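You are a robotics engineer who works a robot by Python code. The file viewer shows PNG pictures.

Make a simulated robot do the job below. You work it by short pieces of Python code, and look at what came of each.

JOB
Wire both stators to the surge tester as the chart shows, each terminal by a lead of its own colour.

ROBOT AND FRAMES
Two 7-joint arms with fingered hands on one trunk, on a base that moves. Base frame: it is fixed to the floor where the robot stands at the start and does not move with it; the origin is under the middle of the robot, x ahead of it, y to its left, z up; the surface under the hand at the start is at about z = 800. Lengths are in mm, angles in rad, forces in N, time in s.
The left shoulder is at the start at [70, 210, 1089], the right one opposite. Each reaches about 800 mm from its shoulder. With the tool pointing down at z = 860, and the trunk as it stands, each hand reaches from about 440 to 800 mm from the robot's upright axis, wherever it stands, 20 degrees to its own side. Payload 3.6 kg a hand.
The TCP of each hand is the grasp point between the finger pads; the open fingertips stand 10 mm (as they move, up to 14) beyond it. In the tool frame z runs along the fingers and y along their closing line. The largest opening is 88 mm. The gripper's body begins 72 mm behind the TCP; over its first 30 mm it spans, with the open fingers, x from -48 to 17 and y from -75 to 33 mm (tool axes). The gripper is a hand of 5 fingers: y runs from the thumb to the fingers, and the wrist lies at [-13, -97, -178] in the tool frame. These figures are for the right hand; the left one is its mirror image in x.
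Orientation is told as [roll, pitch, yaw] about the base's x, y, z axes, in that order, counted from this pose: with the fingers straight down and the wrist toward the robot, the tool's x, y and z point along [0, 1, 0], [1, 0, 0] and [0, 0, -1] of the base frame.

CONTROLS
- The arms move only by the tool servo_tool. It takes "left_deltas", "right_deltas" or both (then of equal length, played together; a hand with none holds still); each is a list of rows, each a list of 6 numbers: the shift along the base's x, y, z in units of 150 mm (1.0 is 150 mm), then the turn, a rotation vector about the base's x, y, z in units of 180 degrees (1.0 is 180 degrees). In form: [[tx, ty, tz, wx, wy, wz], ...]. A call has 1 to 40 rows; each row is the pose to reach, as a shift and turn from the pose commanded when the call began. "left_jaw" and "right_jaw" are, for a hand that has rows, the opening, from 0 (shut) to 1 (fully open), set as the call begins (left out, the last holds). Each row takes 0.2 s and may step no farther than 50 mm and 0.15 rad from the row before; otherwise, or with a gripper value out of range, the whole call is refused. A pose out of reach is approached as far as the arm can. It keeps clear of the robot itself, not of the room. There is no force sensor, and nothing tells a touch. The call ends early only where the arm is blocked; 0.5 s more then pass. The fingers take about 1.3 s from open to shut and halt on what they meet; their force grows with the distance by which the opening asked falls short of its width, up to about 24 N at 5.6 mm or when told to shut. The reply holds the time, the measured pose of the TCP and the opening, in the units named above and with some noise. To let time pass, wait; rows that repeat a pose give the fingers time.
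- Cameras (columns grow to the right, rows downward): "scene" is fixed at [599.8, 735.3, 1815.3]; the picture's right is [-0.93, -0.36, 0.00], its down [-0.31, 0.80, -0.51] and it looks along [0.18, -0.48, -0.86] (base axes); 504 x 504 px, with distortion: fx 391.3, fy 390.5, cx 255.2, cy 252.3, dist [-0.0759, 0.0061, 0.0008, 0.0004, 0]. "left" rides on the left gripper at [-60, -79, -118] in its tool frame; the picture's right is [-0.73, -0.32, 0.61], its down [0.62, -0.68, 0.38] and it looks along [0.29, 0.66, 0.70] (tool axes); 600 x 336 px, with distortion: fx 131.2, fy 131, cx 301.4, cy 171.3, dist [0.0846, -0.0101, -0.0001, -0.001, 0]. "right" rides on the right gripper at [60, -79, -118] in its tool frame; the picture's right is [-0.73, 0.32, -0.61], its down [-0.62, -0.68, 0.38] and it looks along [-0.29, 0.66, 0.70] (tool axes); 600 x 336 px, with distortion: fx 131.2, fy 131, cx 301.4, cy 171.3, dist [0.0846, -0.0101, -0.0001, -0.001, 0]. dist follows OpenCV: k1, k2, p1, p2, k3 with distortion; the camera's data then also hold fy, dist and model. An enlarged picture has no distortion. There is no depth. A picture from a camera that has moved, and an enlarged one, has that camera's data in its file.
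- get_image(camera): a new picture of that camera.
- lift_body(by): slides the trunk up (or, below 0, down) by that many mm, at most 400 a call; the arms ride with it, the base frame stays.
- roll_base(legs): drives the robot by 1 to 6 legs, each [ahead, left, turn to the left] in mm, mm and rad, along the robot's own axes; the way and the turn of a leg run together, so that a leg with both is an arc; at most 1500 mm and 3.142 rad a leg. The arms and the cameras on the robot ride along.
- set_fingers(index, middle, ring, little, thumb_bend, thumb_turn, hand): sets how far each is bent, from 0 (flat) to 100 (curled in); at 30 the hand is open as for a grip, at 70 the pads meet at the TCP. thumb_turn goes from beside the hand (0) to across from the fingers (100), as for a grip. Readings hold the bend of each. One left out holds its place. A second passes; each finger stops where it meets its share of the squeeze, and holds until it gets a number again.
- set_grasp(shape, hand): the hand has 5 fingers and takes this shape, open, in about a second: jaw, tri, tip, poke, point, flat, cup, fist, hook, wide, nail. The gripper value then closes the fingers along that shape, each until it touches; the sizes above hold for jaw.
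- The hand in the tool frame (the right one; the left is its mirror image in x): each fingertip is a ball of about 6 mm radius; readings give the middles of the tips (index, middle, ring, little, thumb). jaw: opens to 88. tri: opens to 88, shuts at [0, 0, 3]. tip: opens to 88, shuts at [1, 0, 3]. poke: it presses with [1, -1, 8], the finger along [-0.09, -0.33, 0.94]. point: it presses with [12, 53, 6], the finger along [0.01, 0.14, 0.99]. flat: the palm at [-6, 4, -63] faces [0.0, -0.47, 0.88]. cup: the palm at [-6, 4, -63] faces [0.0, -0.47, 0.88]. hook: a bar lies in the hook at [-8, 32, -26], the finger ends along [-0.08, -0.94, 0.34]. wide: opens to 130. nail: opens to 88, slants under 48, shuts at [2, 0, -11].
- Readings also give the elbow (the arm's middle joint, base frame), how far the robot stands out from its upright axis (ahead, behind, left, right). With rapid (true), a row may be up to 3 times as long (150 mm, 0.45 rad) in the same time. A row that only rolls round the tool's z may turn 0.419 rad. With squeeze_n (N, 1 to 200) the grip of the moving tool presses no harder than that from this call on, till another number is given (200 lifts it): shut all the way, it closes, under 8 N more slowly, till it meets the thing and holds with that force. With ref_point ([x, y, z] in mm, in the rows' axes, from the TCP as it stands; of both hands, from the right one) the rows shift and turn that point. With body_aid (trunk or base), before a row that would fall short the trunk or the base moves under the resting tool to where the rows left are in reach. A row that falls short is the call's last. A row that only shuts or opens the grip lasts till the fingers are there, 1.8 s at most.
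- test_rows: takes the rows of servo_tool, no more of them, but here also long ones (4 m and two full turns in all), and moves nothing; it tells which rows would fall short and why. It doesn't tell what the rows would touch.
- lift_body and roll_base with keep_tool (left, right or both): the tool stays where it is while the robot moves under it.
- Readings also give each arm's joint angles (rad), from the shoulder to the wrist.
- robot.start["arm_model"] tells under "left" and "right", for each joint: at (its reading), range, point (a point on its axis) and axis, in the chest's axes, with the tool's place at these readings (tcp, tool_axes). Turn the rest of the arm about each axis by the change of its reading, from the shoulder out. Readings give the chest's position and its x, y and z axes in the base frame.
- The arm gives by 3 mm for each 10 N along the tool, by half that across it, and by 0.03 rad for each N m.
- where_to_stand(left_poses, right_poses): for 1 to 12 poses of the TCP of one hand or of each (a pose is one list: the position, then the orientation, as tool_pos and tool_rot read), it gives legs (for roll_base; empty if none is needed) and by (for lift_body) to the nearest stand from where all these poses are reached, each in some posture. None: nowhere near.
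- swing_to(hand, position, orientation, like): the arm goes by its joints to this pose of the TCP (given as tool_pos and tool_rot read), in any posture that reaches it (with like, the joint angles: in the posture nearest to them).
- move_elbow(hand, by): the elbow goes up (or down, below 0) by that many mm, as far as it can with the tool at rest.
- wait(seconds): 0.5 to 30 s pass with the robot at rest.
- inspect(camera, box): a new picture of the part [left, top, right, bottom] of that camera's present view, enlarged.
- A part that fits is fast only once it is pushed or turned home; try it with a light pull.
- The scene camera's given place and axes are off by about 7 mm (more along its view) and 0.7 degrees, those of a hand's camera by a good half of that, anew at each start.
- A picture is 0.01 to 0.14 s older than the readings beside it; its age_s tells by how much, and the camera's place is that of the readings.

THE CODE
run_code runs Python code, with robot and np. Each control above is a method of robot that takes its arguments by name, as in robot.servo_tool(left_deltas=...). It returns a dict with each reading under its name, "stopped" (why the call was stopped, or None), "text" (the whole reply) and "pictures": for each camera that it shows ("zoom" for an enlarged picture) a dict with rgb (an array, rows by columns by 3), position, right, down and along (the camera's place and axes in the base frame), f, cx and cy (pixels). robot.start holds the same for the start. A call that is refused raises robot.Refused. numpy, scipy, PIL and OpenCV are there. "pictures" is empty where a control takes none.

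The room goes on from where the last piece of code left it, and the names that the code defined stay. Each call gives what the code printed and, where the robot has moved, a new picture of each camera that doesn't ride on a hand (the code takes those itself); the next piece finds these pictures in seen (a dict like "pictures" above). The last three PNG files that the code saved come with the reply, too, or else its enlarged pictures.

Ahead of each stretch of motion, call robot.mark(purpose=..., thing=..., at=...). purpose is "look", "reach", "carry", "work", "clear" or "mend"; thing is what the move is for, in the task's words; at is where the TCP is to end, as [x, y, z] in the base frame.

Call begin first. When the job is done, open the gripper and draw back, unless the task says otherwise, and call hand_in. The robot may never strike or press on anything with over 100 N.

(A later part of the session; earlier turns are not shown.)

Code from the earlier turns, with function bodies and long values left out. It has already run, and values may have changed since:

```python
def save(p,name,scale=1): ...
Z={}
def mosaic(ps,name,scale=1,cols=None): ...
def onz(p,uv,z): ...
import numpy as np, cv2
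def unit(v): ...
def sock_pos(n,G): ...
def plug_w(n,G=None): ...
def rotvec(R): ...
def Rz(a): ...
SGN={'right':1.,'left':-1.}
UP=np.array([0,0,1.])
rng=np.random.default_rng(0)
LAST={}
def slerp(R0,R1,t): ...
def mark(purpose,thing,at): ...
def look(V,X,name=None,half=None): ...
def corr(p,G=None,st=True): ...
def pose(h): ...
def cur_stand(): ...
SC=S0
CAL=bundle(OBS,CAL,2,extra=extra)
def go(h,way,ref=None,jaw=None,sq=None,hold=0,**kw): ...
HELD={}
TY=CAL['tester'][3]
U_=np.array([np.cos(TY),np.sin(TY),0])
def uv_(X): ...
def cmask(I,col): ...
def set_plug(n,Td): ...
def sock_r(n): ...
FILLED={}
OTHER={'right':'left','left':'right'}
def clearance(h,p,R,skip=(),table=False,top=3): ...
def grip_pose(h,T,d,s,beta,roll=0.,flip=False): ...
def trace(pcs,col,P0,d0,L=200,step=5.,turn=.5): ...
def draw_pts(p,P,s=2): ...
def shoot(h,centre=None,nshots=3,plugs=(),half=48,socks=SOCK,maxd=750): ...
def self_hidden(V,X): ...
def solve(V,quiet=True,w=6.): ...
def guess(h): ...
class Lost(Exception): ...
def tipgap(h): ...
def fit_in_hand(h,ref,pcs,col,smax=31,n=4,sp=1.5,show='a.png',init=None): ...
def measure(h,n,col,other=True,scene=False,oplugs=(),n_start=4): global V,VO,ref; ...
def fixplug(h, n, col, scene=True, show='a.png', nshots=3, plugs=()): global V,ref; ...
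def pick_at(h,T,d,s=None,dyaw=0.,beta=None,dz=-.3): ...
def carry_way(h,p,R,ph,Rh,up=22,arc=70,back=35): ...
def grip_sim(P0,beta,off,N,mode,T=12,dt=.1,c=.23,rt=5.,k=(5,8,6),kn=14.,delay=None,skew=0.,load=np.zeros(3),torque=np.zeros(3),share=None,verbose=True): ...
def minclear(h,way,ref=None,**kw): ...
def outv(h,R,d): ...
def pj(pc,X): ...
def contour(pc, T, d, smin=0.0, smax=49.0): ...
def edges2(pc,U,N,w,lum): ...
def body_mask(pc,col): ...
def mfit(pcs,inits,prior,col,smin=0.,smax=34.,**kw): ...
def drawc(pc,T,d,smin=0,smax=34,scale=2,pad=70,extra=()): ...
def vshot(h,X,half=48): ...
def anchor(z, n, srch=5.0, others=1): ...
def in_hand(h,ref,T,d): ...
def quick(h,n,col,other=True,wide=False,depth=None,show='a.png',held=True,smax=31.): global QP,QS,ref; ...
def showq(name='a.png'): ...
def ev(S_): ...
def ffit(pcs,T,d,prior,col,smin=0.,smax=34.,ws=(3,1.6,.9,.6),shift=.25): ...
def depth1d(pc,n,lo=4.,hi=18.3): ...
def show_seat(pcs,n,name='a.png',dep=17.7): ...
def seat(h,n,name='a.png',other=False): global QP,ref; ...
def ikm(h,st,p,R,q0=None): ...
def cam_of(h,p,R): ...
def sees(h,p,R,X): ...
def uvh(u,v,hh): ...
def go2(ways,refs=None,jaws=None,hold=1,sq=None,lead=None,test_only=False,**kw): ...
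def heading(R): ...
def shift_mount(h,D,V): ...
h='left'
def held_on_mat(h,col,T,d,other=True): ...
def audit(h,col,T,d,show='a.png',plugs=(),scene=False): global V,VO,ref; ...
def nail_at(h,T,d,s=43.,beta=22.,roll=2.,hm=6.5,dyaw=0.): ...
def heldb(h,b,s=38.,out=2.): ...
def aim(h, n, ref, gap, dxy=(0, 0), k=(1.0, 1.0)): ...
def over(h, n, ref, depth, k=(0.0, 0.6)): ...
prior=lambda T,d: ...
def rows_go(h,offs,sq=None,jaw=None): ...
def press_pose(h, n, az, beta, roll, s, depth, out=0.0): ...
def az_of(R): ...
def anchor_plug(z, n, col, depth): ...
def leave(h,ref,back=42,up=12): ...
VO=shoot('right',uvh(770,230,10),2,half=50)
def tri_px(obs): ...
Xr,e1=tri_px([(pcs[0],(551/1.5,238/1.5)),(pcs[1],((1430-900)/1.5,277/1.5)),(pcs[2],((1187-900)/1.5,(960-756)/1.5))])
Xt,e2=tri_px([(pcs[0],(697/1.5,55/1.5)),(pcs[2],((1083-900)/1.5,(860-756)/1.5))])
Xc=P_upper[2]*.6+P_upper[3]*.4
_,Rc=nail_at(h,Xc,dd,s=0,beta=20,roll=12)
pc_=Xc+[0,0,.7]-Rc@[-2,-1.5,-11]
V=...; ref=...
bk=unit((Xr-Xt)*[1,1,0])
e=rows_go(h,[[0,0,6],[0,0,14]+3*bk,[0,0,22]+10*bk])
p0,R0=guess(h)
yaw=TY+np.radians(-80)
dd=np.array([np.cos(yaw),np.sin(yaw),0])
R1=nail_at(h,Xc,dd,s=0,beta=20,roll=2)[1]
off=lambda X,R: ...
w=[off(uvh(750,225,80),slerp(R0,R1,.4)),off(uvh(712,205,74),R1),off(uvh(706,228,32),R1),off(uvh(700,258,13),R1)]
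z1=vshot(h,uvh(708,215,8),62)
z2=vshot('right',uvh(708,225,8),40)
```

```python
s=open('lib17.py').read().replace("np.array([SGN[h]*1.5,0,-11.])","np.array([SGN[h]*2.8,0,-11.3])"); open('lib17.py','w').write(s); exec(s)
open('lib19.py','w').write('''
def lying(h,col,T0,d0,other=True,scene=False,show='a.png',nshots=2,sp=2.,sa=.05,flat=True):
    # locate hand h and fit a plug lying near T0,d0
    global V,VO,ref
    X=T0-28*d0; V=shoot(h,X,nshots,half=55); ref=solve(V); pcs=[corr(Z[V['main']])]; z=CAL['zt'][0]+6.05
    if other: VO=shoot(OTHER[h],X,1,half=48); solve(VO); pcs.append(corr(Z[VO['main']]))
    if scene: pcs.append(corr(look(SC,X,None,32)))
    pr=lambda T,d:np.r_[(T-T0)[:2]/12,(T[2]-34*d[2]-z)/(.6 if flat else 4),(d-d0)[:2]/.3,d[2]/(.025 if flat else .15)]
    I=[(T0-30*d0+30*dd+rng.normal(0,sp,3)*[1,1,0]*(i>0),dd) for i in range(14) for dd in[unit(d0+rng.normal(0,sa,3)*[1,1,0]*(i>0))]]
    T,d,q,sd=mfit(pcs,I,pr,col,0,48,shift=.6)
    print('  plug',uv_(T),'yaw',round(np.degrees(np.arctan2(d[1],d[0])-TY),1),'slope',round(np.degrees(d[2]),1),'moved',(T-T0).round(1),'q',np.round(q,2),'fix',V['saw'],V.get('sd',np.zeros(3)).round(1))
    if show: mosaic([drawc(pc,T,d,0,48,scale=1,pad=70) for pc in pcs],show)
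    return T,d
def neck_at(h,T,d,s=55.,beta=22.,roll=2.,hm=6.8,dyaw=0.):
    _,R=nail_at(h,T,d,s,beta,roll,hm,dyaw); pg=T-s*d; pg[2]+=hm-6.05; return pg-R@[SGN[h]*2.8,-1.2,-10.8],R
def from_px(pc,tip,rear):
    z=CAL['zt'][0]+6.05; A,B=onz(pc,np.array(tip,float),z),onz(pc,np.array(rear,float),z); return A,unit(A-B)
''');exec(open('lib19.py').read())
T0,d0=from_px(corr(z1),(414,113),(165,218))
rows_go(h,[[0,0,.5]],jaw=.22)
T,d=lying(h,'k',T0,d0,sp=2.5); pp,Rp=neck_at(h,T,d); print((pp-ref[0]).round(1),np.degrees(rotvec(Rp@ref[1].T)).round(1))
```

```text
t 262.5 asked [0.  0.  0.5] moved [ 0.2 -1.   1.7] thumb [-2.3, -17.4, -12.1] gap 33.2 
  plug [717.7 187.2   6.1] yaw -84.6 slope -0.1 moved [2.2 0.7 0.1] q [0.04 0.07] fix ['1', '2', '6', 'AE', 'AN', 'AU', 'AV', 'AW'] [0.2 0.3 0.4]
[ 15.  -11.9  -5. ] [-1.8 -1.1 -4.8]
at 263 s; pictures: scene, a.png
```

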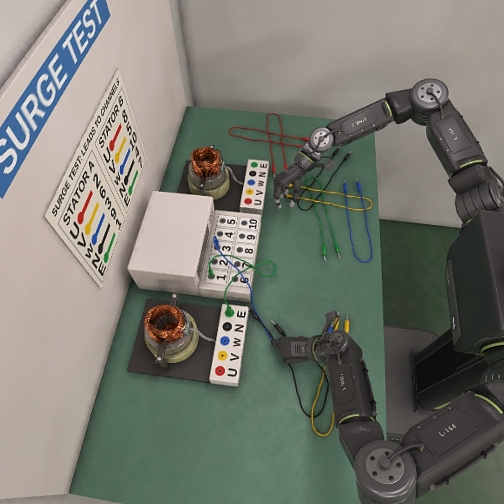

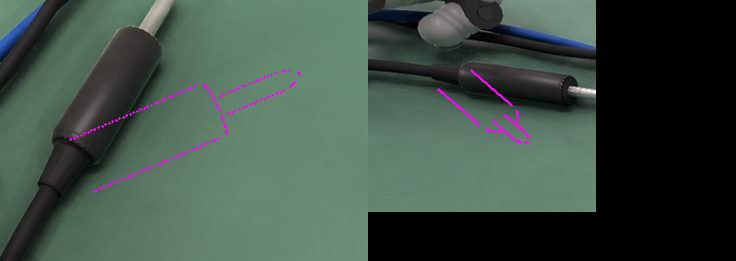

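```python
open('lib19.py','a').write('''
def search(pcs,col,C,rad=45,yaws=None,top=4):
    # coarse search for plugs lying flat near C: body in colour, mat beside it, pin not in colour
    z=CAL['zt'][0]+6.05; g=np.arange(-rad,rad+1,2.5); gx,gy=np.meshgrid(g,g); M=np.c_[gx.ravel()+C[0],gy.ravel()+C[1],np.full(gx.size,z)]; out=[]
    pts=[(a,b,1.) for a in(-13,-6,0,6,13) for b in(-3.2,0,3.2)]+[(a,b,-.75) for a in(-10,0,10) for b in(-12,12)]+[(a,b,-1.2) for a in(23,28,33) for b in(-3,0,3)]+[(-21,0,1.5),(-26,0,1.)]; pts=np.array(pts)
    ms=[cv2.GaussianBlur(cmask(pc['rgb'],col).astype(np.float32),(0,0),1.5) for pc in pcs]
    for yw in (np.radians(np.arange(0,360,6.)) if yaws is None else yaws):
        d=np.array([np.cos(yw),np.sin(yw),0]); e=np.cross(UP,d); X=M[:,None]+pts[None,:,:1]*d+pts[None,:,1:2]*e; sc=0
        for pc,m in zip(pcs,ms): U=pj(pc,X).astype(np.float32); sc=sc+cv2.remap(m,U[...,0],U[...,1],cv2.INTER_LINEAR)@pts[:,2]
        for i in np.argsort(-sc)[:12]: out.append((float(sc[i])/17.5/len(pcs),M[i]+34*d,d))
    out.sort(key=lambda t:-t[0]); keep=[]
    for s_,T,d in out:
        if all(np.linalg.norm(T-34*d-(T2-34*d2))>11 for _,T2,d2 in keep): keep.append((s_,T,d))
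        if len(keep)>=top: break
    for s_,T,d in keep:
        if s_>.5: print('  cand %.2f'%s_,uv_(T)[:2].round(0),round(np.degrees(np.arctan2(d[1],d[0])-TY)))
    return [(T,d) for s_,T,d in keep]
''');exec(open('lib19.py').read())
C=uvh(720,225,6); pcs=[corr(look(V,C,None,75)),corr(look(VO,C,None,55)),corr(look(SC,C,None,40))]
F=search(pcs,'k',C); T,d=lying(h,'k',*F[0],scene=True); pp,Rp=neck_at(h,T,d)
for dy in(0,-8,-15): a=neck_at(h,T,d,dyaw=dy); print(dy,np.round(ikm(h,cur_stand(),*a)[1:],2),(a[0]-ref[0]).round(1))
```

```text
cand 0.83 [752. 200.] -44
  cand 0.78 [698. 264.] 124
  cand 0.71 [678. 264.] 148
  cand 0.69 [763. 195.] -38
  plug [753.3 201.4   6.7] yaw -43.0 slope 0.2 moved [1.  2.  0.6] q [0.58 0.44 0.84] fix ['1', '2', '6', 'AE', 'AN', 'AU', 'AV', 'AW'] [0.2 0.2 0.3]
0 [0.   0.04] [ 16.3 -13.2  -4.6]
-8 [0.   0.04] [ 16.4 -13.5  -4.6]
-15 [0.   0.06] [ 16.4 -13.7  -4.6]
at 263 s; pictures: a.png
```

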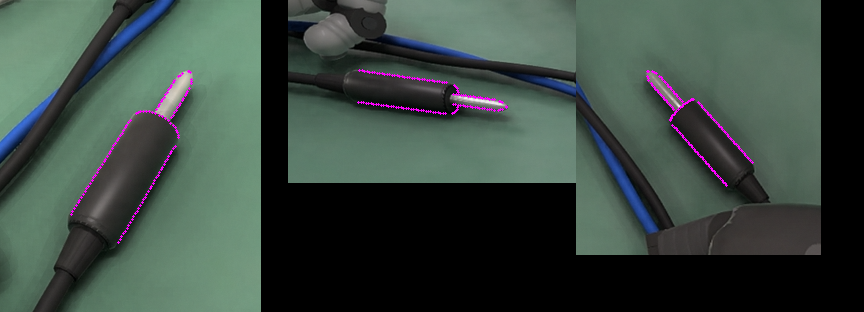

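```python
pp,Rp=neck_at(h,T,d,dyaw=-6)
mark('reach','black lead, first plug',pp)
go2({h:[(pp+[0,0,9],Rp)]},{h:ref},v=14,w=.1,v0=6,v1=3)
T,d=lying(h,'k',T,d,other=False,show=None,sp=1); pp,Rp=neck_at(h,T,d,dyaw=-6); print((pp-ref[0]).round(1))
go(h,[(pp,Rp)],ref,hold=1,v=5,v0=4,v1=2)
rows_go(h,[[0,0,0.]],sq=6,jaw=0); z1=vshot(h,T-40*d,50)
mark('carry','black lead, first plug, to stator A terminal N',sock_pos('AN',CAL)+[10,0,35])
e=rows_go(h,[[0,0,7],[0,0,15],[0,0,23]],sq=12); HELD[h]=heldb(h,22,55,2)
z2=vshot(h,T-40*d+e,50); z3=vshot('right',T-40*d+e,36); mosaic([z1,z2,z3],'b.png',1,3)
p,R=guess(h); T,d=audit(h,'k',p+R@HELD[h][0],R@HELD[h][1],show=None)
```

```text
8 rows left t 264.5 off [ 1.  -1.7  0.5] q [ 1.72  0.39 -2.17  2.06  0.71 -1.42  2.77] gap 33.2 
  plug [750.9 202.2   6.1] yaw -42.4 slope 0.1 moved [-2.5  0.3 -0.6] q [0.2] fix ['1', '6', 'AE', 'AN', 'AU', 'AV', 'AW'] [0.2 0.2 0.3]
[ -4.1   0.7 -10.5]
rows 4 off [-2.   1.4 -0.4] [ 0.001 -0.002 -0.001] left t 265.5 p [633.7 401.6 795.8] w 20.2 tips [-1.8, 15.8, -10.9] [-2.1, -16.0, -12.5] elbow [ 448.  596. 1114.] q [ 1.69  0.39 -2.2   2.05  0.68 -1.42  2.8 ] chest z 1094.6 stopped None
  t 266.3 asked [0. 0. 0.] moved [-0.1 -0.3 -0.4] thumb [-2.3, -12.0, -12.4] gap 20.1 
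  t 267.9 asked [ 0  0 23] moved [ 1.2  1.  23. ] thumb [-2.3, -9.4, -10.8] gap 12.0 
  t 267.9 {'beta': 28.7, 'skew': -4.8, 's': 52.0, 'out': 2.7, 'y': 4.6, 'gap': 12.0} q [0.18 0.32] balls out: read [1.  0.7] TCP 18.7 tips [-3.1, 2.6, -10.0] [-2.3, -9.4, -10.8]
at 268 s; pictures: scene, b.png
```

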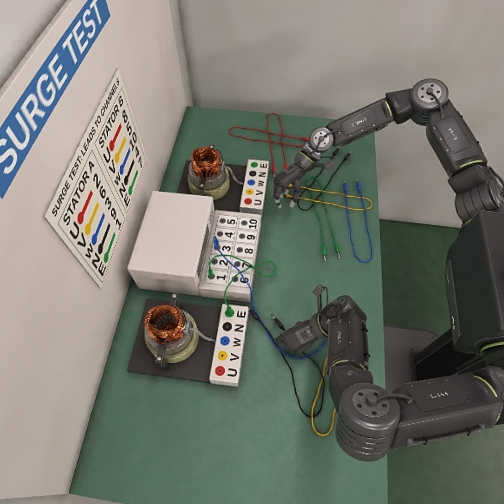

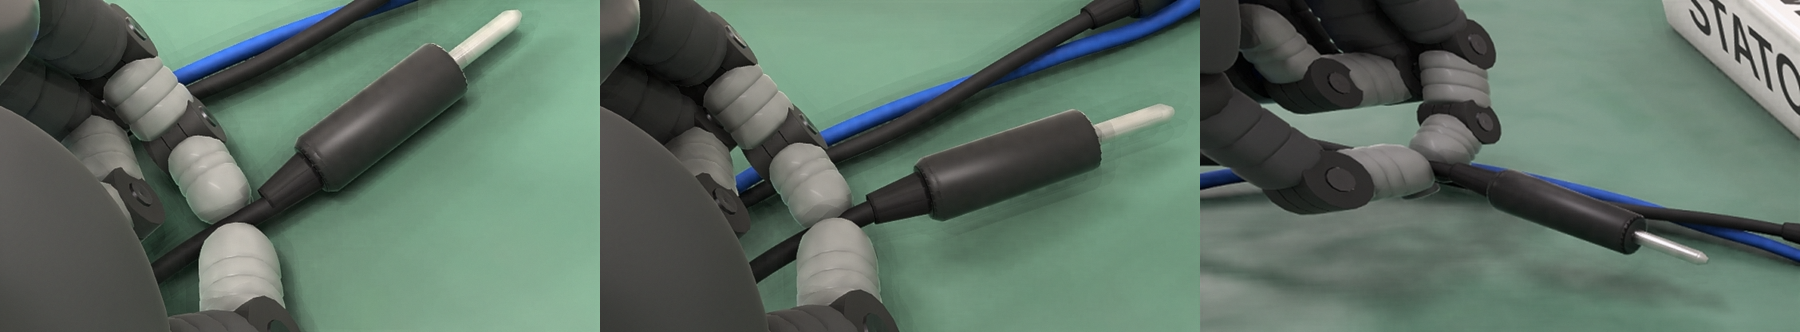

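```python
mark('mend','black lead, first plug',guess(h)[0]-[0,0,20])
rows_go(h,[[0,0,-8],[0,0,-15],[0,0,-19.5]]); rows_go(h,[[0,0,0]],jaw=.22); HELD.pop(h,None)
C=guess(h)[0]+30*plug_w('k2a')[1]; V=shoot(h,C*[1,1,0]+[0,0,CAL['zt'][0]+6],2,half=70); ref=solve(V); pcs=[corr(Z[V['main']]),corr(look(SC,C,None,40))]
F=search(pcs,'k',C,30,yaws=TY+np.radians(np.arange(-90,0,3.))); T,d=lying(h,'k',*F[0],scene=True); pp,Rp=neck_at(h,T,d,dyaw=-4); print((pp-ref[0]).round(1),np.degrees(rotvec(Rp@ref[1].T)).round(1),ikm(h,cur_stand(),pp,Rp)[1:])
```

```text
t 269.0 asked [  0.    0.  -19.5] moved [ -0.   -0.2 -17.4] thumb [-2.3, -9.4, -10.8] gap 12.0 
  t 270.3 asked [0 0 0] moved [ 0.1  0.1 -0.2] thumb [-1.6, -16.7, -10.2] gap 33.0 
  cand 0.81 [759. 192.] -39
  cand 0.66 [769. 186.] -36
  cand 0.63 [741. 191.] -60
  cand 0.56 [757. 219.] -69
  plug [762.  191.7   6.4] yaw -38.3 slope -0.0 moved [2.7 0.8 0.4] q [0.63 0.34 0.88] fix ['1', '6', 'AN', 'AU', 'AV', 'AW'] [0.2 0.2 0.3]
[ 10.6 -12.3  -3.1] [-0.2 -0.   6.2] (np.float64(0.07328273872070287), np.float64(0.0489721559523395))
at 270 s; pictures: scene, a.png
```

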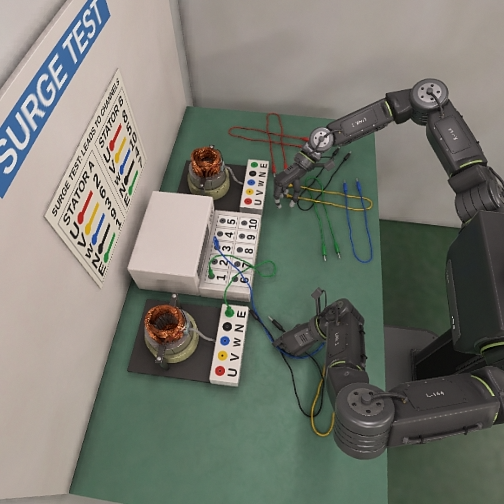

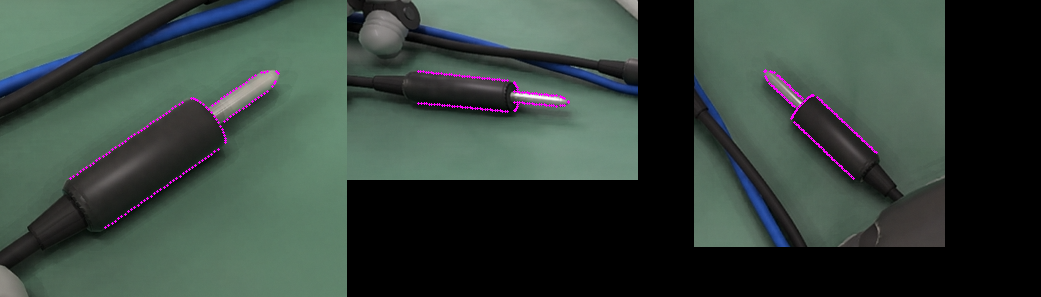

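```python
open('lib19.py','a').write('''
def need(ok,msg):
    if not ok: raise Lost(msg)
''');exec(open('lib19.py').read())
s=open('lib19.py').read().replace("    if show: mosaic([drawc(pc,T,d,0,48,scale=1","    CM['q']=q\n    if show: mosaic([drawc(pc,T,d,0,48,scale=1"); open('lib19.py','w').write(s); exec(s)
pp,Rp=neck_at(h,T,d,s=54,dyaw=-8)
go2({h:[(ref[0]+[0,0,14],ref[1]),(pp+[0,0,16],Rp),(pp+[0,0,5],Rp)]},{h:ref},v=12,w=.1,v0=7,v1=3,blend=8)
T,d=lying(h,'k',T,d,other=False,scene=True,sp=2); need(CM['q'][0]>.42,'plug fit'); pp,Rp=neck_at(h,T,d,s=54,dyaw=-8); print((pp-ref[0]).round(1))
go(h,[(pp,Rp)],ref,hold=1,v=5,v0=4,v1=2)
rows_go(h,[[0,0,0.]],sq=6,jaw=0); z1=vshot(h,T-40*d,50)
mark('carry','black lead, first plug, to stator A terminal N',sock_pos('AN',CAL)+[10,0,35])
e=rows_go(h,[[0,0,7],[0,0,15],[0,0,23]],sq=12); HELD[h]=heldb(h,22,55,2)
z2=vshot(h,T-40*d+e,50); z3=vshot('right',T-40*d+e,36); mosaic([z1,z2,z3],'b.png',1,3)
p,R=guess(h); T,d=audit(h,'k',p+R@HELD[h][0],R@HELD[h][1],show=None)
```

```text
5 rows left t 271.8 off [-1.2 -0.7 -2.3] q [ 1.73  0.31 -2.2   2.    0.77 -1.41  2.84] gap 33.0 
  plug [763.1 191.5   6.3] yaw -36.3 slope -0.1 moved [ 1.1  0.1 -0.2] q [0.53 0.86] fix ['6', 'AE', 'AN', 'AU', 'AV', 'AW'] [0.2 0.2 0.5]
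[ 0.9  0.1 -5.2]
rows 3 off [ 0.1 -0.7  1.8] [0.002 0.004 0.003] left t 272.5 p [647.8 387.8 797.1] w 19.6 tips [-2.5, 16.3, -10.5] [-1.6, -16.7, -10.2] elbow [ 465.  568. 1119.] q [ 1.71  0.29 -2.2   1.97  0.78 -1.42  2.87] chest z 1097.2 stopped None
  t 273.9 asked [0. 0. 0.] moved [ 0.1  0.1 -0.2] thumb [-2.1, -9.1, -12.5] gap 13.8 
  t 275.0 asked [ 0  0 23] moved [-0.2  0.1 21.5] thumb [-1.3, -10.1, -11.1] gap 13.9 
  t 275.0 {'beta': 17.9, 'skew': 0.5, 's': 55.6, 'out': 0.9, 'y': -3.2, 'gap': 13.9} q [0.52 0.53] balls out: read [0.4 0.7] TCP 18.4 tips [-3.4, 3.8, -10.7] [-1.3, -10.1, -11.1]
at 275 s; pictures: scene, a.png, b.png
```

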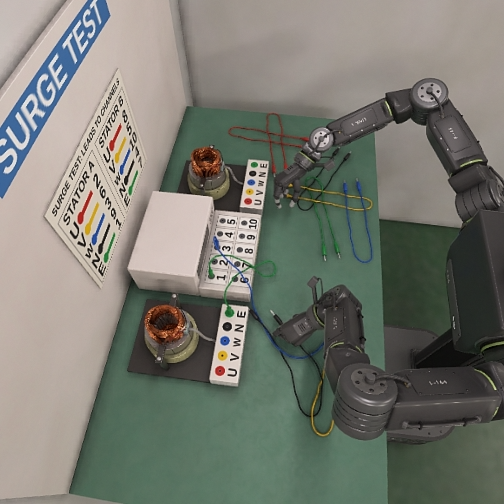

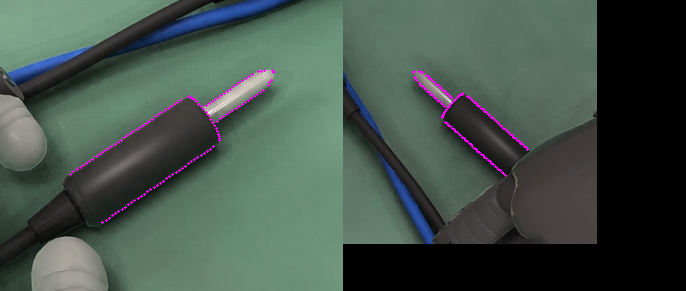

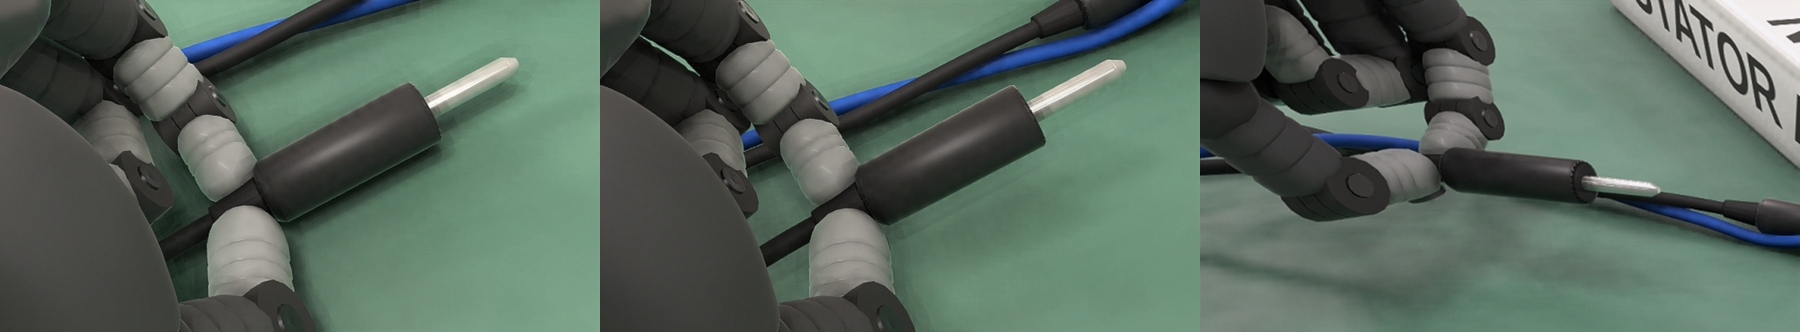

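```python
open('lib19.py','a').write('''
def hover_pose(h,n,az,gap=11.,beta=20.,roll=2.,s=55.5):
    return press_pose(h,n,az,beta,roll,s,-gap,1.)
def carry(h,n,az,via=None,beta=20.,gap=11.,v=30,test_only=False,top=None,**kw):
    p0,R0=ref; ph,Rh=hover_pose(h,n,az,gap,beta); f=heading(Rh); zt=CAL['zt'][0]
    if via is None:
        m=p0+(ph-p0)*.45; m[2]=max(ph[2]-8,p0[2]+30) if top is None else zt+top; via=[(m,.5)]
    w=[(X,slerp(R0,Rh,t)) for X,t in via]+[(ph-16*f+[0,0,13],slerp(R0,Rh,.96)),(ph,Rh)]
    c=minclear(h,w,ref); 
    if c[0][0]<3: print('  tight',c)
    return go2({h:w},{h:ref},v=v,w=.12,v0=7,acc=9,v1=3,test_only=test_only,**kw)
def tip_to(h,n,gap,k=(0,0)):
    a=aim(h,n,ref,gap,k=k); go2({h:[a]},{h:ref},v=6,w=.08,v0=4,v1=2)
def enter(h,n,depth=2.):
    a0=aim(h,n,ref,1.2,k=(0,0)); go2({h:[a0,(a0[0]-[0,0,1.2+depth],a0[1])]},{h:ref},v=2.5,v0=2,v1=1.5,blend=0)
def press(h,n,total=26.,sq=15,R=None):
    p,R0=ref; R=R0 if R is None else R; Tt,dt=HELD[h]; s=(Tt-pcen(h))@dt; P=Tt-s*dt; a=sock_pos(n,CAL)+[0,0,s-4.5]-R@P; z0=pose(h)[0][2]
    go2({h:[(a,R),(a-[0,0,total-4.5],R)]},{h:ref},sq=sq,v=4.5,w=.06,v0=2.2,v1=3.5,acc=1.2,blend=0); CM['short']=pose(h)[0][2]-(z0+a[2]-(total-4.5)-p[2]); print('  short',round(CM['short'],1),'thumb',LAST[h+'_fingertips'][4])
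''');exec(open('lib19.py').read())
for az in(-10,0,10): a=hover_pose(h,'AN',az,-18); print(az,np.round(ikm(h,cur_stand(),*a)[1:],2),clearance(h,*a,top=4))
carry(h,'AN',0)
T,d,q=quick(h,'AN','k',wide=2,smax=44); showq()
```

```text
-10 [0.   0.61] [(2.0, 'idip', 'AE'), (2.5, 'idip', 'AE'), (7.6, 'itip', 'AE'), (9.2, 'itip', 'AE')]
0 [0.   0.46] [(1.9, 'idip', 'AE'), (2.4, 'idip', 'AE'), (5.1, 'ipip', 'AE'), (6.5, 'mpip', 'AE')]
10 [0.   0.48] [(-0.8, 'ipip', 'AE'), (2.5, 'mpip', 'AE'), (3.7, 'ipip', 'AE'), (4.1, 'idip', 'AE')]
26 rows left t 280.5 off [0.4 0.7 0. ] q [ 1.76  0.64 -2.19  1.7  -0.58 -0.39  1.04] gap 12.7 
Traceback (most recent call last):
  File "code176", line 22, in <module>
    T,d,q=quick(h,'AN','k',wide=2,smax=44); showq()
          ~~~~~^^^^^^^^^^^^^^^^^^^^^^^^^^^
Lost: pinch is empty
at 281 s; pictures: scene
```

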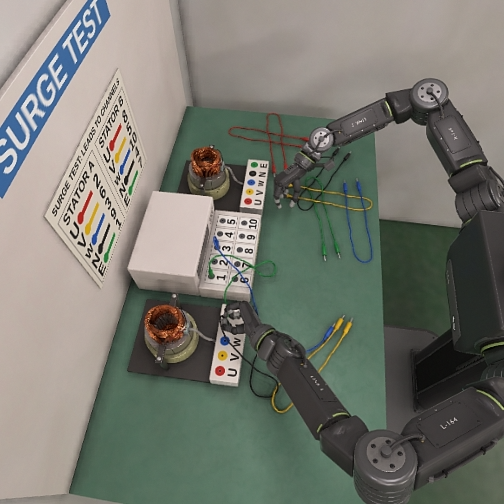

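```python
s=open('lib17.py').read().replace("tipgap(h)<14","tipgap(h)<9.8"); open('lib17.py','w').write(s); exec(s)
s=open('lib17.py').read().replace("def showq(name='a.png'): T,d,smin,smax,S=QS; mosaic([drawc(pc,T,d,smin,smax,extra=[S]) for pc in QP],name)","def showq(name='a.png',sc=1.4): T,d,smin,smax,S=QS; mosaic([drawc(pc,T,d,smin,smax,extra=[S],pad=55) for pc in QP],name,sc/2)"); open('lib17.py','w').write(s); exec(s)
T,d,q=quick(h,'AN','k',wide=2,smax=44); showq()
```

```text
t 280.5 beta 8.6 skew -3.0 s 56.1 out 2.6 y -2.1 gap 12.7 | tip-socket u,v,z [-7.05  3.65 13.21] top leans [11.4 -1.1] q [0.77 0.85] sd [0.22 0.1  0.08] [[('AN', 0.02)], [('AN', 0.02), ('AW', 0.05)]] 2.6+1.7s
at 281 s; pictures: a.png
```

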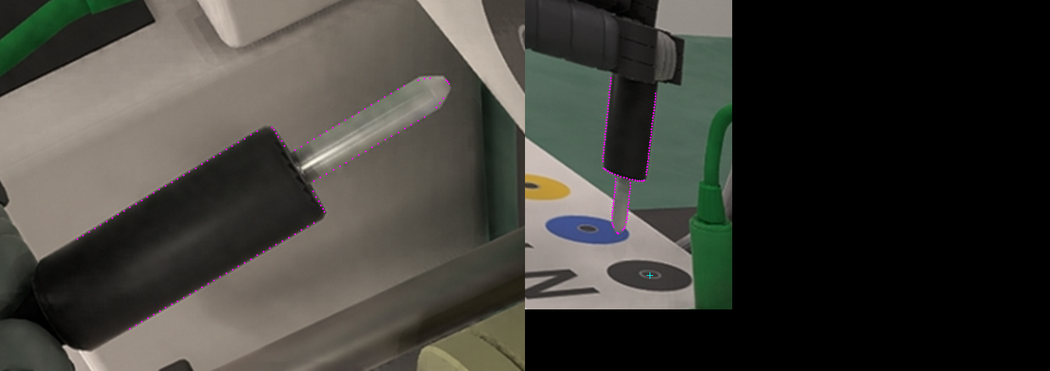

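```python
open('lib19.py','a').write('''
def lat(T,n): return float(np.linalg.norm((T-sock_pos(n,CAL))[:2]))
def seat_tip(h,n,col,T,k=(.35,0),**kw):
    # from the hover: tip just over the hole, then into its mouth
    tip_to(h,n,2.2,k); T,d,q=quick(h,n,col,wide=1,smax=44,**kw); need(q[0]>.4 and (len(q)<2 or q[1]>.15),'fit')
    if lat(T,n)>3: tip_to(h,n,1.8); T,d,q=quick(h,n,col,wide=1,smax=44,**kw); need(q[0]>.4 and lat(T,n)<3,'fit')
    mark('work',{'k':'black','r':'red','y':'yellow','b':'blue','g':'green'}[col]+' plug into '+where(n),ref[0]-[0,0,22])
    enter(h,n); T,d,q=quick(h,n,col,wide=1,smax=44,**kw); showq(); return T,d,q
def where(n): return 'channel '+n if n[0].isdigit() else 'stator %s terminal %s'%(n[0],n[1])
''');exec(open('lib19.py').read())
T,d,q=seat_tip(h,'AN','k',T)
```

```text
3 rows left t 281.4 off [-0.7 -0.8  0.7] q [ 1.68  0.64 -2.14  1.68 -0.67 -0.44  1.03] gap 12.7 
  t 281.4 beta 8.2 skew -3.3 s 56.0 out 2.2 y -2.3 gap 12.7 | tip-socket u,v,z [-1.29  0.4   3.43] top leans [ 8.3 -1.3] q [0.77 0.84] sd [0.24 0.1  0.09] [[('AN', 0.02)], [('AN', 0.02), ('AW', 0.06)]] 2.6+0.9s
4 rows left t 282.3 off [-0.9 -2.5 -1. ] q [ 1.65  0.63 -2.13  1.66 -0.69 -0.44  1.04] gap 11.6 
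  t 282.3 beta 7.5 skew -4.0 s 55.8 out 3.3 y -1.6 gap 11.6 | tip-socket u,v,z [-0.23 -0.11 -2.85] top leans [ 8.9 -2. ] q [0.83 0.81] sd [0.26 0.1  0.1 ] [[('AN', 0.02)], [('AN', 0.01), ('AW', 0.03)]] 2.5+0.8s
at 282 s; pictures: scene, a.png
```

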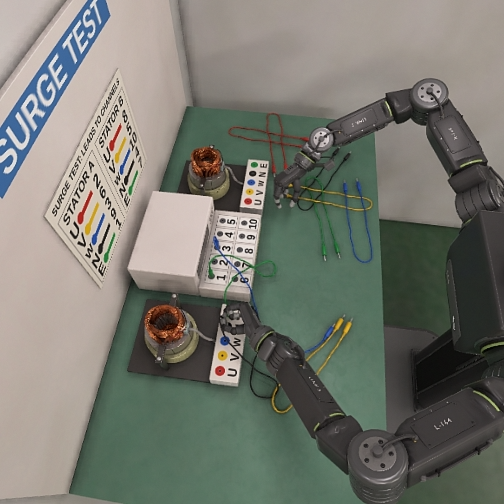

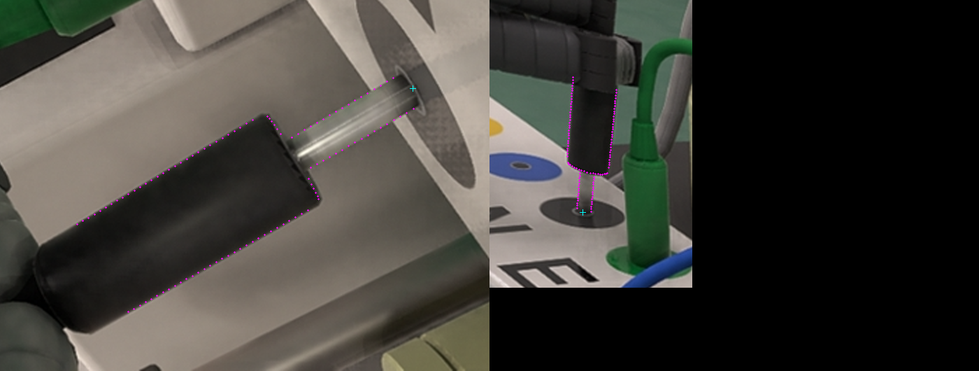

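```python
press(h,'AN',26,sq=13)
seat(h,'AN',other=True)
```

```text
9 rows left t 284.3 off [-0.5 -1.3  6.9] q [ 1.6   0.64 -2.11  1.67 -0.73 -0.47  1.03] gap 13.2 
  short 7.3 thumb [0.4, -9.5, -10.9]
  depth [[(17.95, 4.69), (17.6, 1.51), (17.3, 0.68)], [(13.85, 0.28), (14.2, 0.28), (14.05, 0.28)]] [[], [('AN', 0.03), ('AW', 0.07)]] pinch-socket u,v,z [-4.2 -0.6 37.3] gap 13.2
at 284 s; pictures: scene, a.png
```

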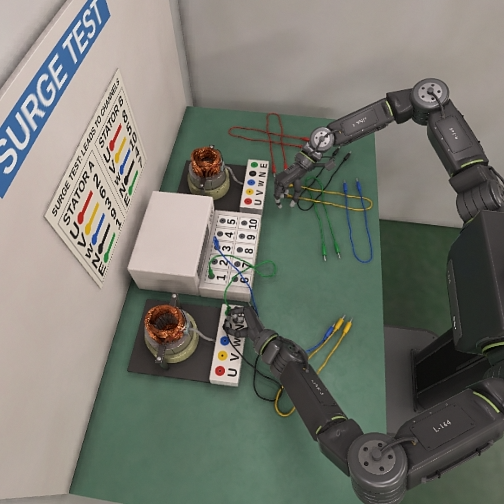

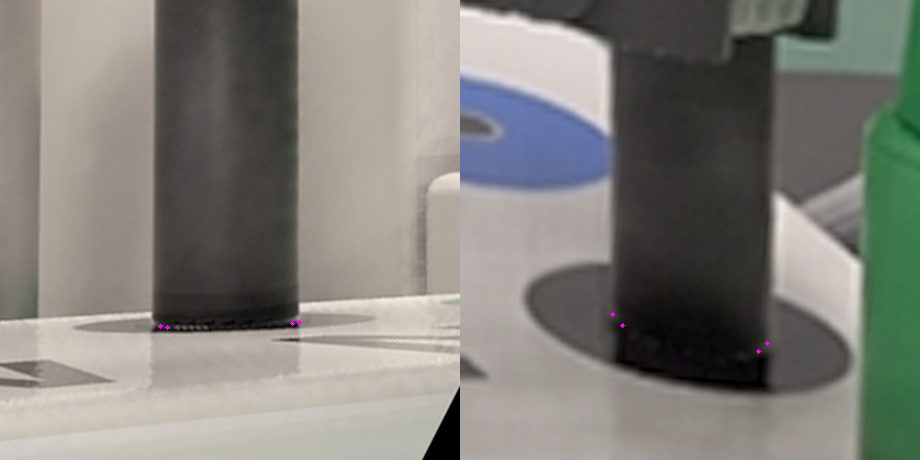

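```python
open('lib19.py','a').write('''
CN={'k':'black','r':'red','y':'yellow','b':'blue','g':'green'}
def tug(h,n,col,name='a.png',other=False):
    mark('work','light pull on the %s plug in %s'%(CN[col],where(n)),ref[0]+[0,0,3]); u=CM['short']+3.
    rows_go(h,[[0,0,u*.5],[0,0,u*.9],[0,0,u]],sq=10); D=seat(h,n,name,other); FILLED[n]=col; return D
''');exec(open('lib19.py').read())
tug(h,'AN','k')
z=robot.inspect(camera='scene',box=[235,285,375,425])['pictures']['zoom']; z2=vshot('right',uvh(590,230,6),45); mosaic([z,z2],'b.png',1.2)
```

```text
t 285.2 asked [ 0.   0.  10.3] moved [1.1 0.8 0.7] thumb [-1.7, -9.3, -11.3] gap 13.0 
  depth [[(17.0, 4.96), (16.25, 1.8), (15.15, 0.77)]] [[]] pinch-socket u,v,z [-2.9 -1.  40. ] gap 13.0
at 285 s; pictures: scene, a.png, b.png
```

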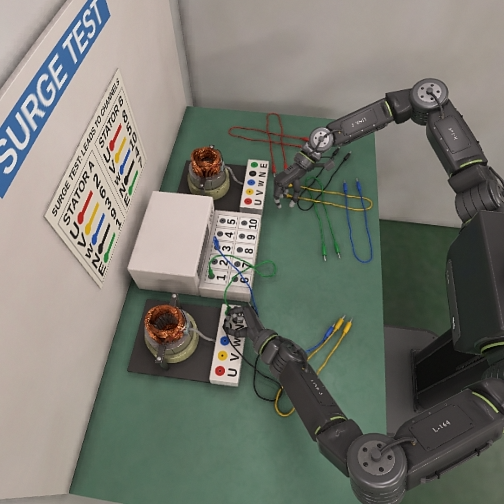

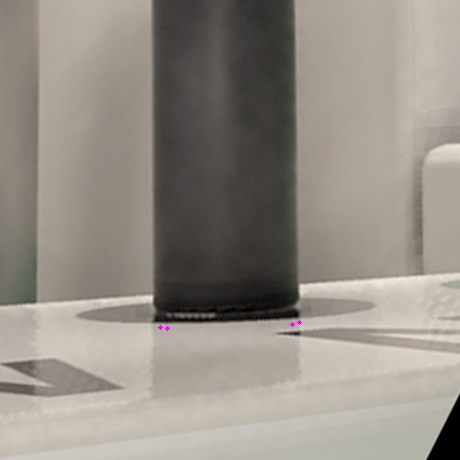

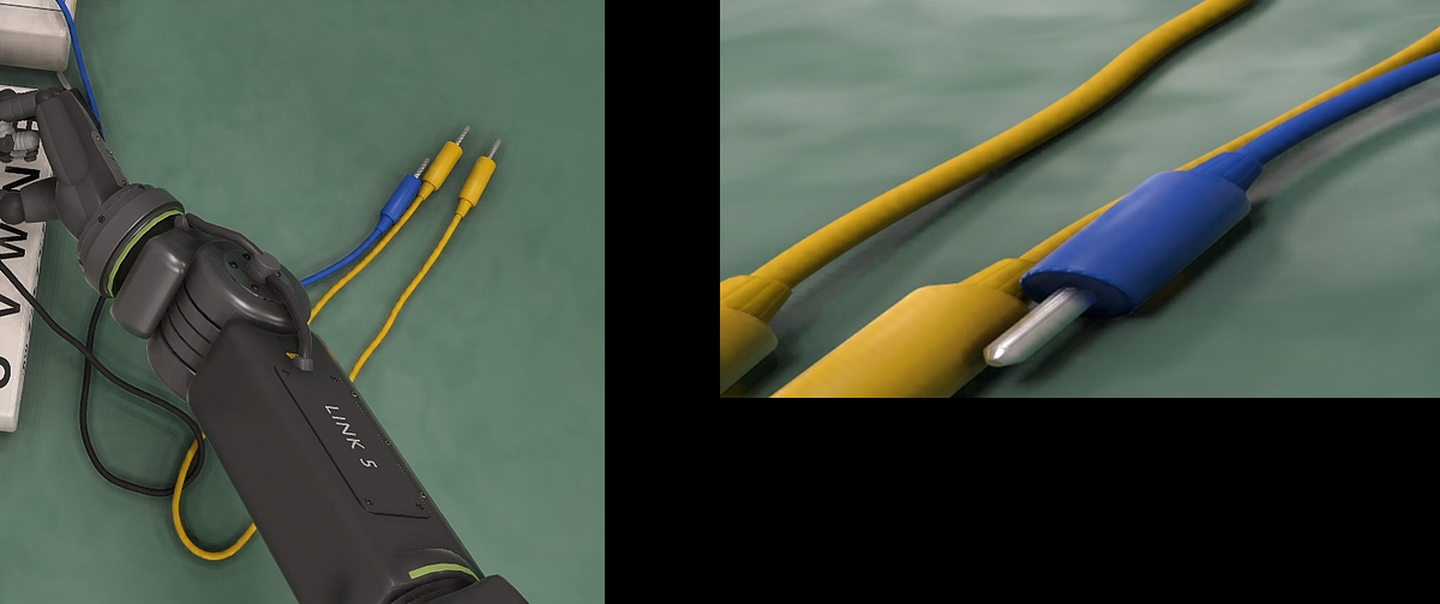

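```python
C=uvh(590,205,6); ps=corr(look(SC,C,None,45)); z=CAL['zt'][0]+6.05
def scene_fit(col,T0,d0):
    pc=corr(look(SC,T0-30*d0,None,30)); T,d,q,sd=mfit([pc],[(T0+rng.normal(0,1.2,3)*[1,1,0]*(i>0),d0) for i in range(6)],lambda T,d:np.r_[(T-T0)[:2]/8,(T[2]-z)/.1,(d-d0)[:2]/.2,d[2]/.004],col,0,48); print('  ',col,uv_(T)[:2],round(np.degrees(np.arctan2(d[1],d[0])-TY),1),np.round(q,2)); return T,d
Fb=search([ps],'b',C,top=1); Fy=search([ps],'y',C,55,top=2); set_plug('b2b',scene_fit('b',*Fb[0])); Y=sorted([scene_fit('y',*f) for f in Fy],key=lambda t:-t[0]@U_); set_plug('y2a',Y[0]); set_plug('y2b',Y[1])
st=cur_stand()
for dz in(0,50,90):
    s2=(st[0],st[1],st[2],st[3]+dz); qs=np.array([1.6,.7,-2.1,2.1,.5,-1.,2.2])
    print(dz,[np.round(ikm(h,s2,*a,qs)[1:],2).tolist() for a in(nail_at(h,*plug_w('b2b'),45.5,22,-7,9.3),neck_at(h,*plug_w('y2a')),neck_at(h,*plug_w('y2b')))],[np.round(ikm(h,s2,*hover_pose(h,n,0,-18))[1:],2).tolist() for n in('AW','AV','6')])
```

```text
cand 1.00 [574. 186.] -122
  cand 1.00 [530. 168.] -116
  cand 1.00 [554. 159.] -116
   b [576.7 186.9] -120.0 [0.69]
   y [531.4 167.7] -114.9 [0.8]
   y [551.2 161.3] -119.9 [0.83]
0 [[0.0, 0.27], [0.0, 0.17], [0.0, 0.06]] [[0.0, 0.66], [0.0, 0.72], [0.0, 0.65]]
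50 [[0.0, 0.36], [0.0, 0.28], [0.0, 0.18]] [[0.0, 0.77], [0.0, 0.88], [0.0, 0.69]]
90 [[0.0, 0.46], [0.0, 0.38], [0.0, 0.29]] [[0.0, 0.87], [0.0, 0.94], [0.0, 0.69]]
at 285 s; pictures: 1438_zoom.png, 1439_zoom.png, 1440_zoom.png
```

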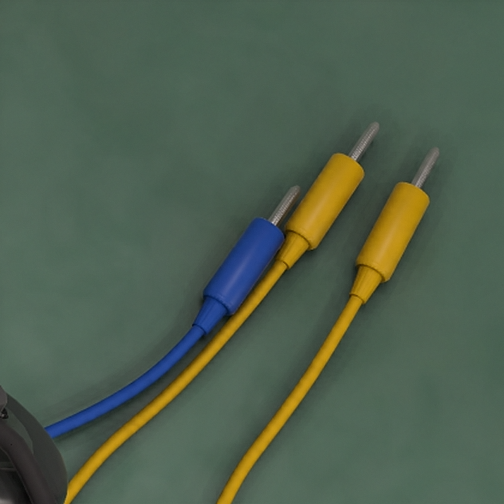

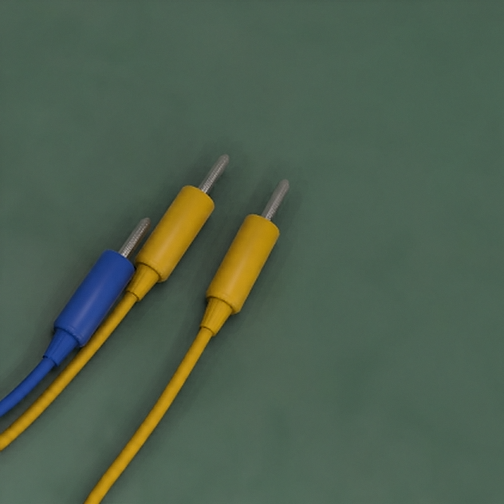

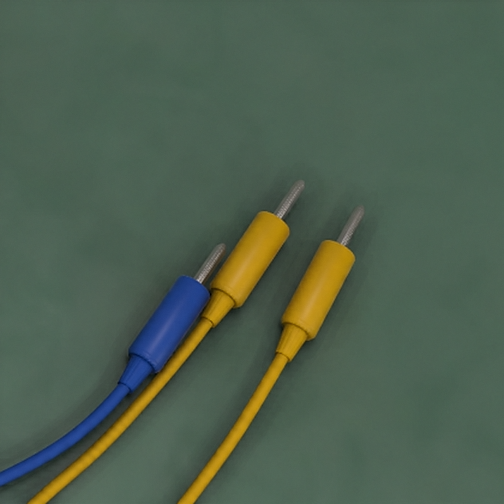

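```python
open('lib19.py','a').write('''
def release(h,n,col,then,jaw=.22,ways=None,jaws=None,v=42,**kw):
    p0,R0=ref; mark('clear','%s plug in %s'%(CN[col],where(n)),leave(h,ref)[-1][0]); rows_go(h,[[0,0,-1.5]],jaw=jaw); HELD.pop(h,None)
    w={h:leave(h,ref)+then}; w.update(ways or {}); c=minclear(h,w[h],ref,skip=(n,))
    if c[0][0]<2: print('  tight',c)
    return go2(w,{h:(p0-[0,0,1.5],R0)},jaws=jaws,v=v,w=.13,v0=6,v1=4,**kw)
def approach(R0,pp,Rp,p0,up=10,top=95):
    m=p0*.4+pp*.6; m[2]=CAL['zt'][0]+top; return [(m,slerp(R0,Rp,.6)),(pp+[0,0,up+32],slerp(R0,Rp,.98)),(pp+[0,0,up],Rp)]
def nopic(): save({'rgb':np.zeros((8,8,3),np.uint8)},'a.png')
''');exec(open('lib19.py').read())
T,d=plug_w('b2b'); pp,Rp=nail_at(h,T,d,38,22,0,12.3,dyaw=4); yv=unit(Rp[:,1]*[1,1,0]); pp=pp+2*yv
release(h,'AN','k',approach(ref[1],pp,Rp,ref[0],up=9),jaws={h:.3})
mark('reach','blue lead, second plug, sliding it clear of the yellow cable',pp+48*yv)
T,d=lying(h,'b',T,d,other=False,scene=True); need(CM['q'][0]>.45,'fit'); pp,Rp=nail_at(h,T,d,38,22,0,12.3,dyaw=4); pp=pp+2*yv; print((pp-ref[0]).round(1))
R2=Rz(np.radians(18))@Rp; y2=unit(R2[:,1]*[1,1,0]); pe=pp+50*unit(yv+y2)
go2({h:[(pp,Rp),(pe,R2)]},{h:ref},v=12,w=.08,v0=4,v1=3,blend=4)
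C=pe*[1,1,0]+[0,0,z]; V=shoot(h,C,2,half=70); ref=solve(V); F=search([corr(Z[V['main']])],'b',C,30,yaws=TY+np.radians(np.arange(-150,-50,3.)),top=1); T,d=lying(h,'b',*F[0],scene=False)
zz=robot.inspect(camera='scene',box=[255,290,365,390])['pictures']['zoom']; save(zz,'b.png')
```

```text
t 286.0 asked [ 0.   0.  -1.5] moved [0.1 0.2 0.1] thumb [-2.4, -15.5, -11.0] gap 31.3 
20 rows left t 290.2 off [-1.   0.4  1.1] q [ 1.56  0.86 -2.06  2.35  0.54 -0.72  1.63] gap 39.6 
  plug [576.9 186.9   6.6] yaw -120.6 slope 0.6 moved [0.2 0.  0.5] q [0.6  0.16] fix ['10', '3', '4', '5', '7', '8', '9', 'AE', 'AN', 'AV', 'AW', 'BV'] [0.3 0.4 0.5]
[ 3.8  2.  -9.6]
7 rows left t 291.9 off [-0.6  0.7 -2. ] q [ 1.46  0.74 -1.94  2.24  0.48 -0.95  1.9 ] gap 39.6 
  cand 0.95 [623. 161.] -111
  plug [622.  162.8   6.5] yaw -110.0 slope 0.5 moved [-1.4  1.1  0.5] q [0.72 0.52] fix ['10', '3', '4', '5', '7', '8', '9', 'AE', 'AN', 'AV', 'AW'] [0.2 0.3 0.4]
at 292 s; pictures: scene, a.png, b.png
```

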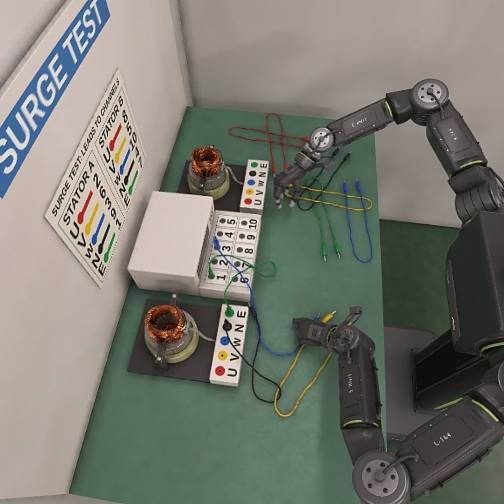

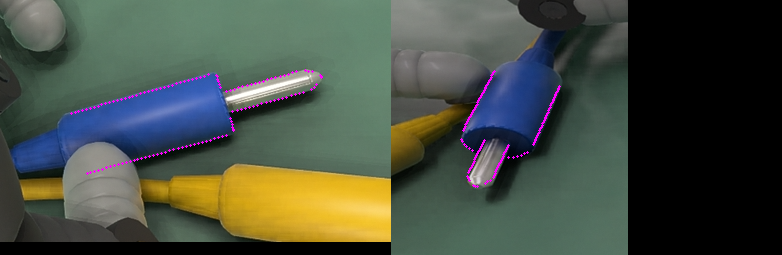

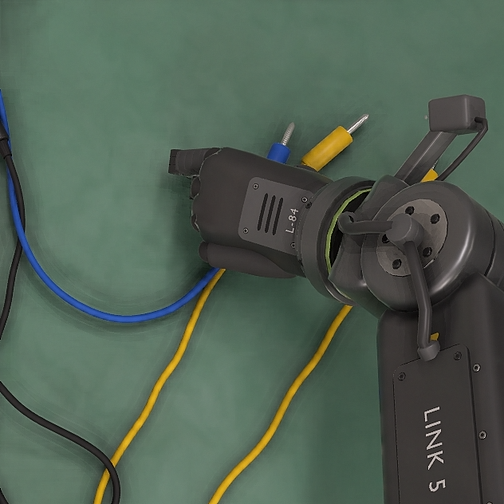

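```python
p0,R0=ref; tb=p0+R0@np.array(LAST[h+'_fingertips'][4]); print('thumb height',tb[2]-CAL['zt'][0]); up=14.8-(tb[2]-CAL['zt'][0]); y2=unit(R0[:,1]*[1,1,0]); R2=Rz(np.radians(6))@R0
go2({h:[(p0+[0,0,up],R0),(p0+[0,0,up]+46*y2,R2)]},{h:ref},v=11,w=.08,v0=4,v1=3,blend=3)
C=(p0+46*y2)*[1,1,0]+[0,0,z]; V=shoot(h,C,2,half=70); ref=solve(V); F=search([corr(Z[V['main']])],'b',C,30,yaws=TY+np.radians(np.arange(-150,-50,3.)),top=1); T,d=lying(h,'b',*F[0],scene=False)
z2=vshot('right',C,40); mosaic([Z[V['main']],z2],'a.png')
```

```text
thumb height 11.362200593923944
6 rows left t 293.6 off [ 0.7 -1.7 -1.3] q [ 1.48  0.66 -1.91  2.09  0.55 -0.96  1.93] gap 39.7 
  cand 0.96 [676. 146.] -99
  plug [678.2 148.3   6. ] yaw -94.8 slope -0.5 moved [ 1.1  3.1 -0. ] q [0.76 0.68] fix ['3', '4', '5', '7', '8', '9', 'AE', 'AN', 'AU', 'AV', 'AW'] [0.1 0.2 0.3]
at 294 s; pictures: scene, a.png
```

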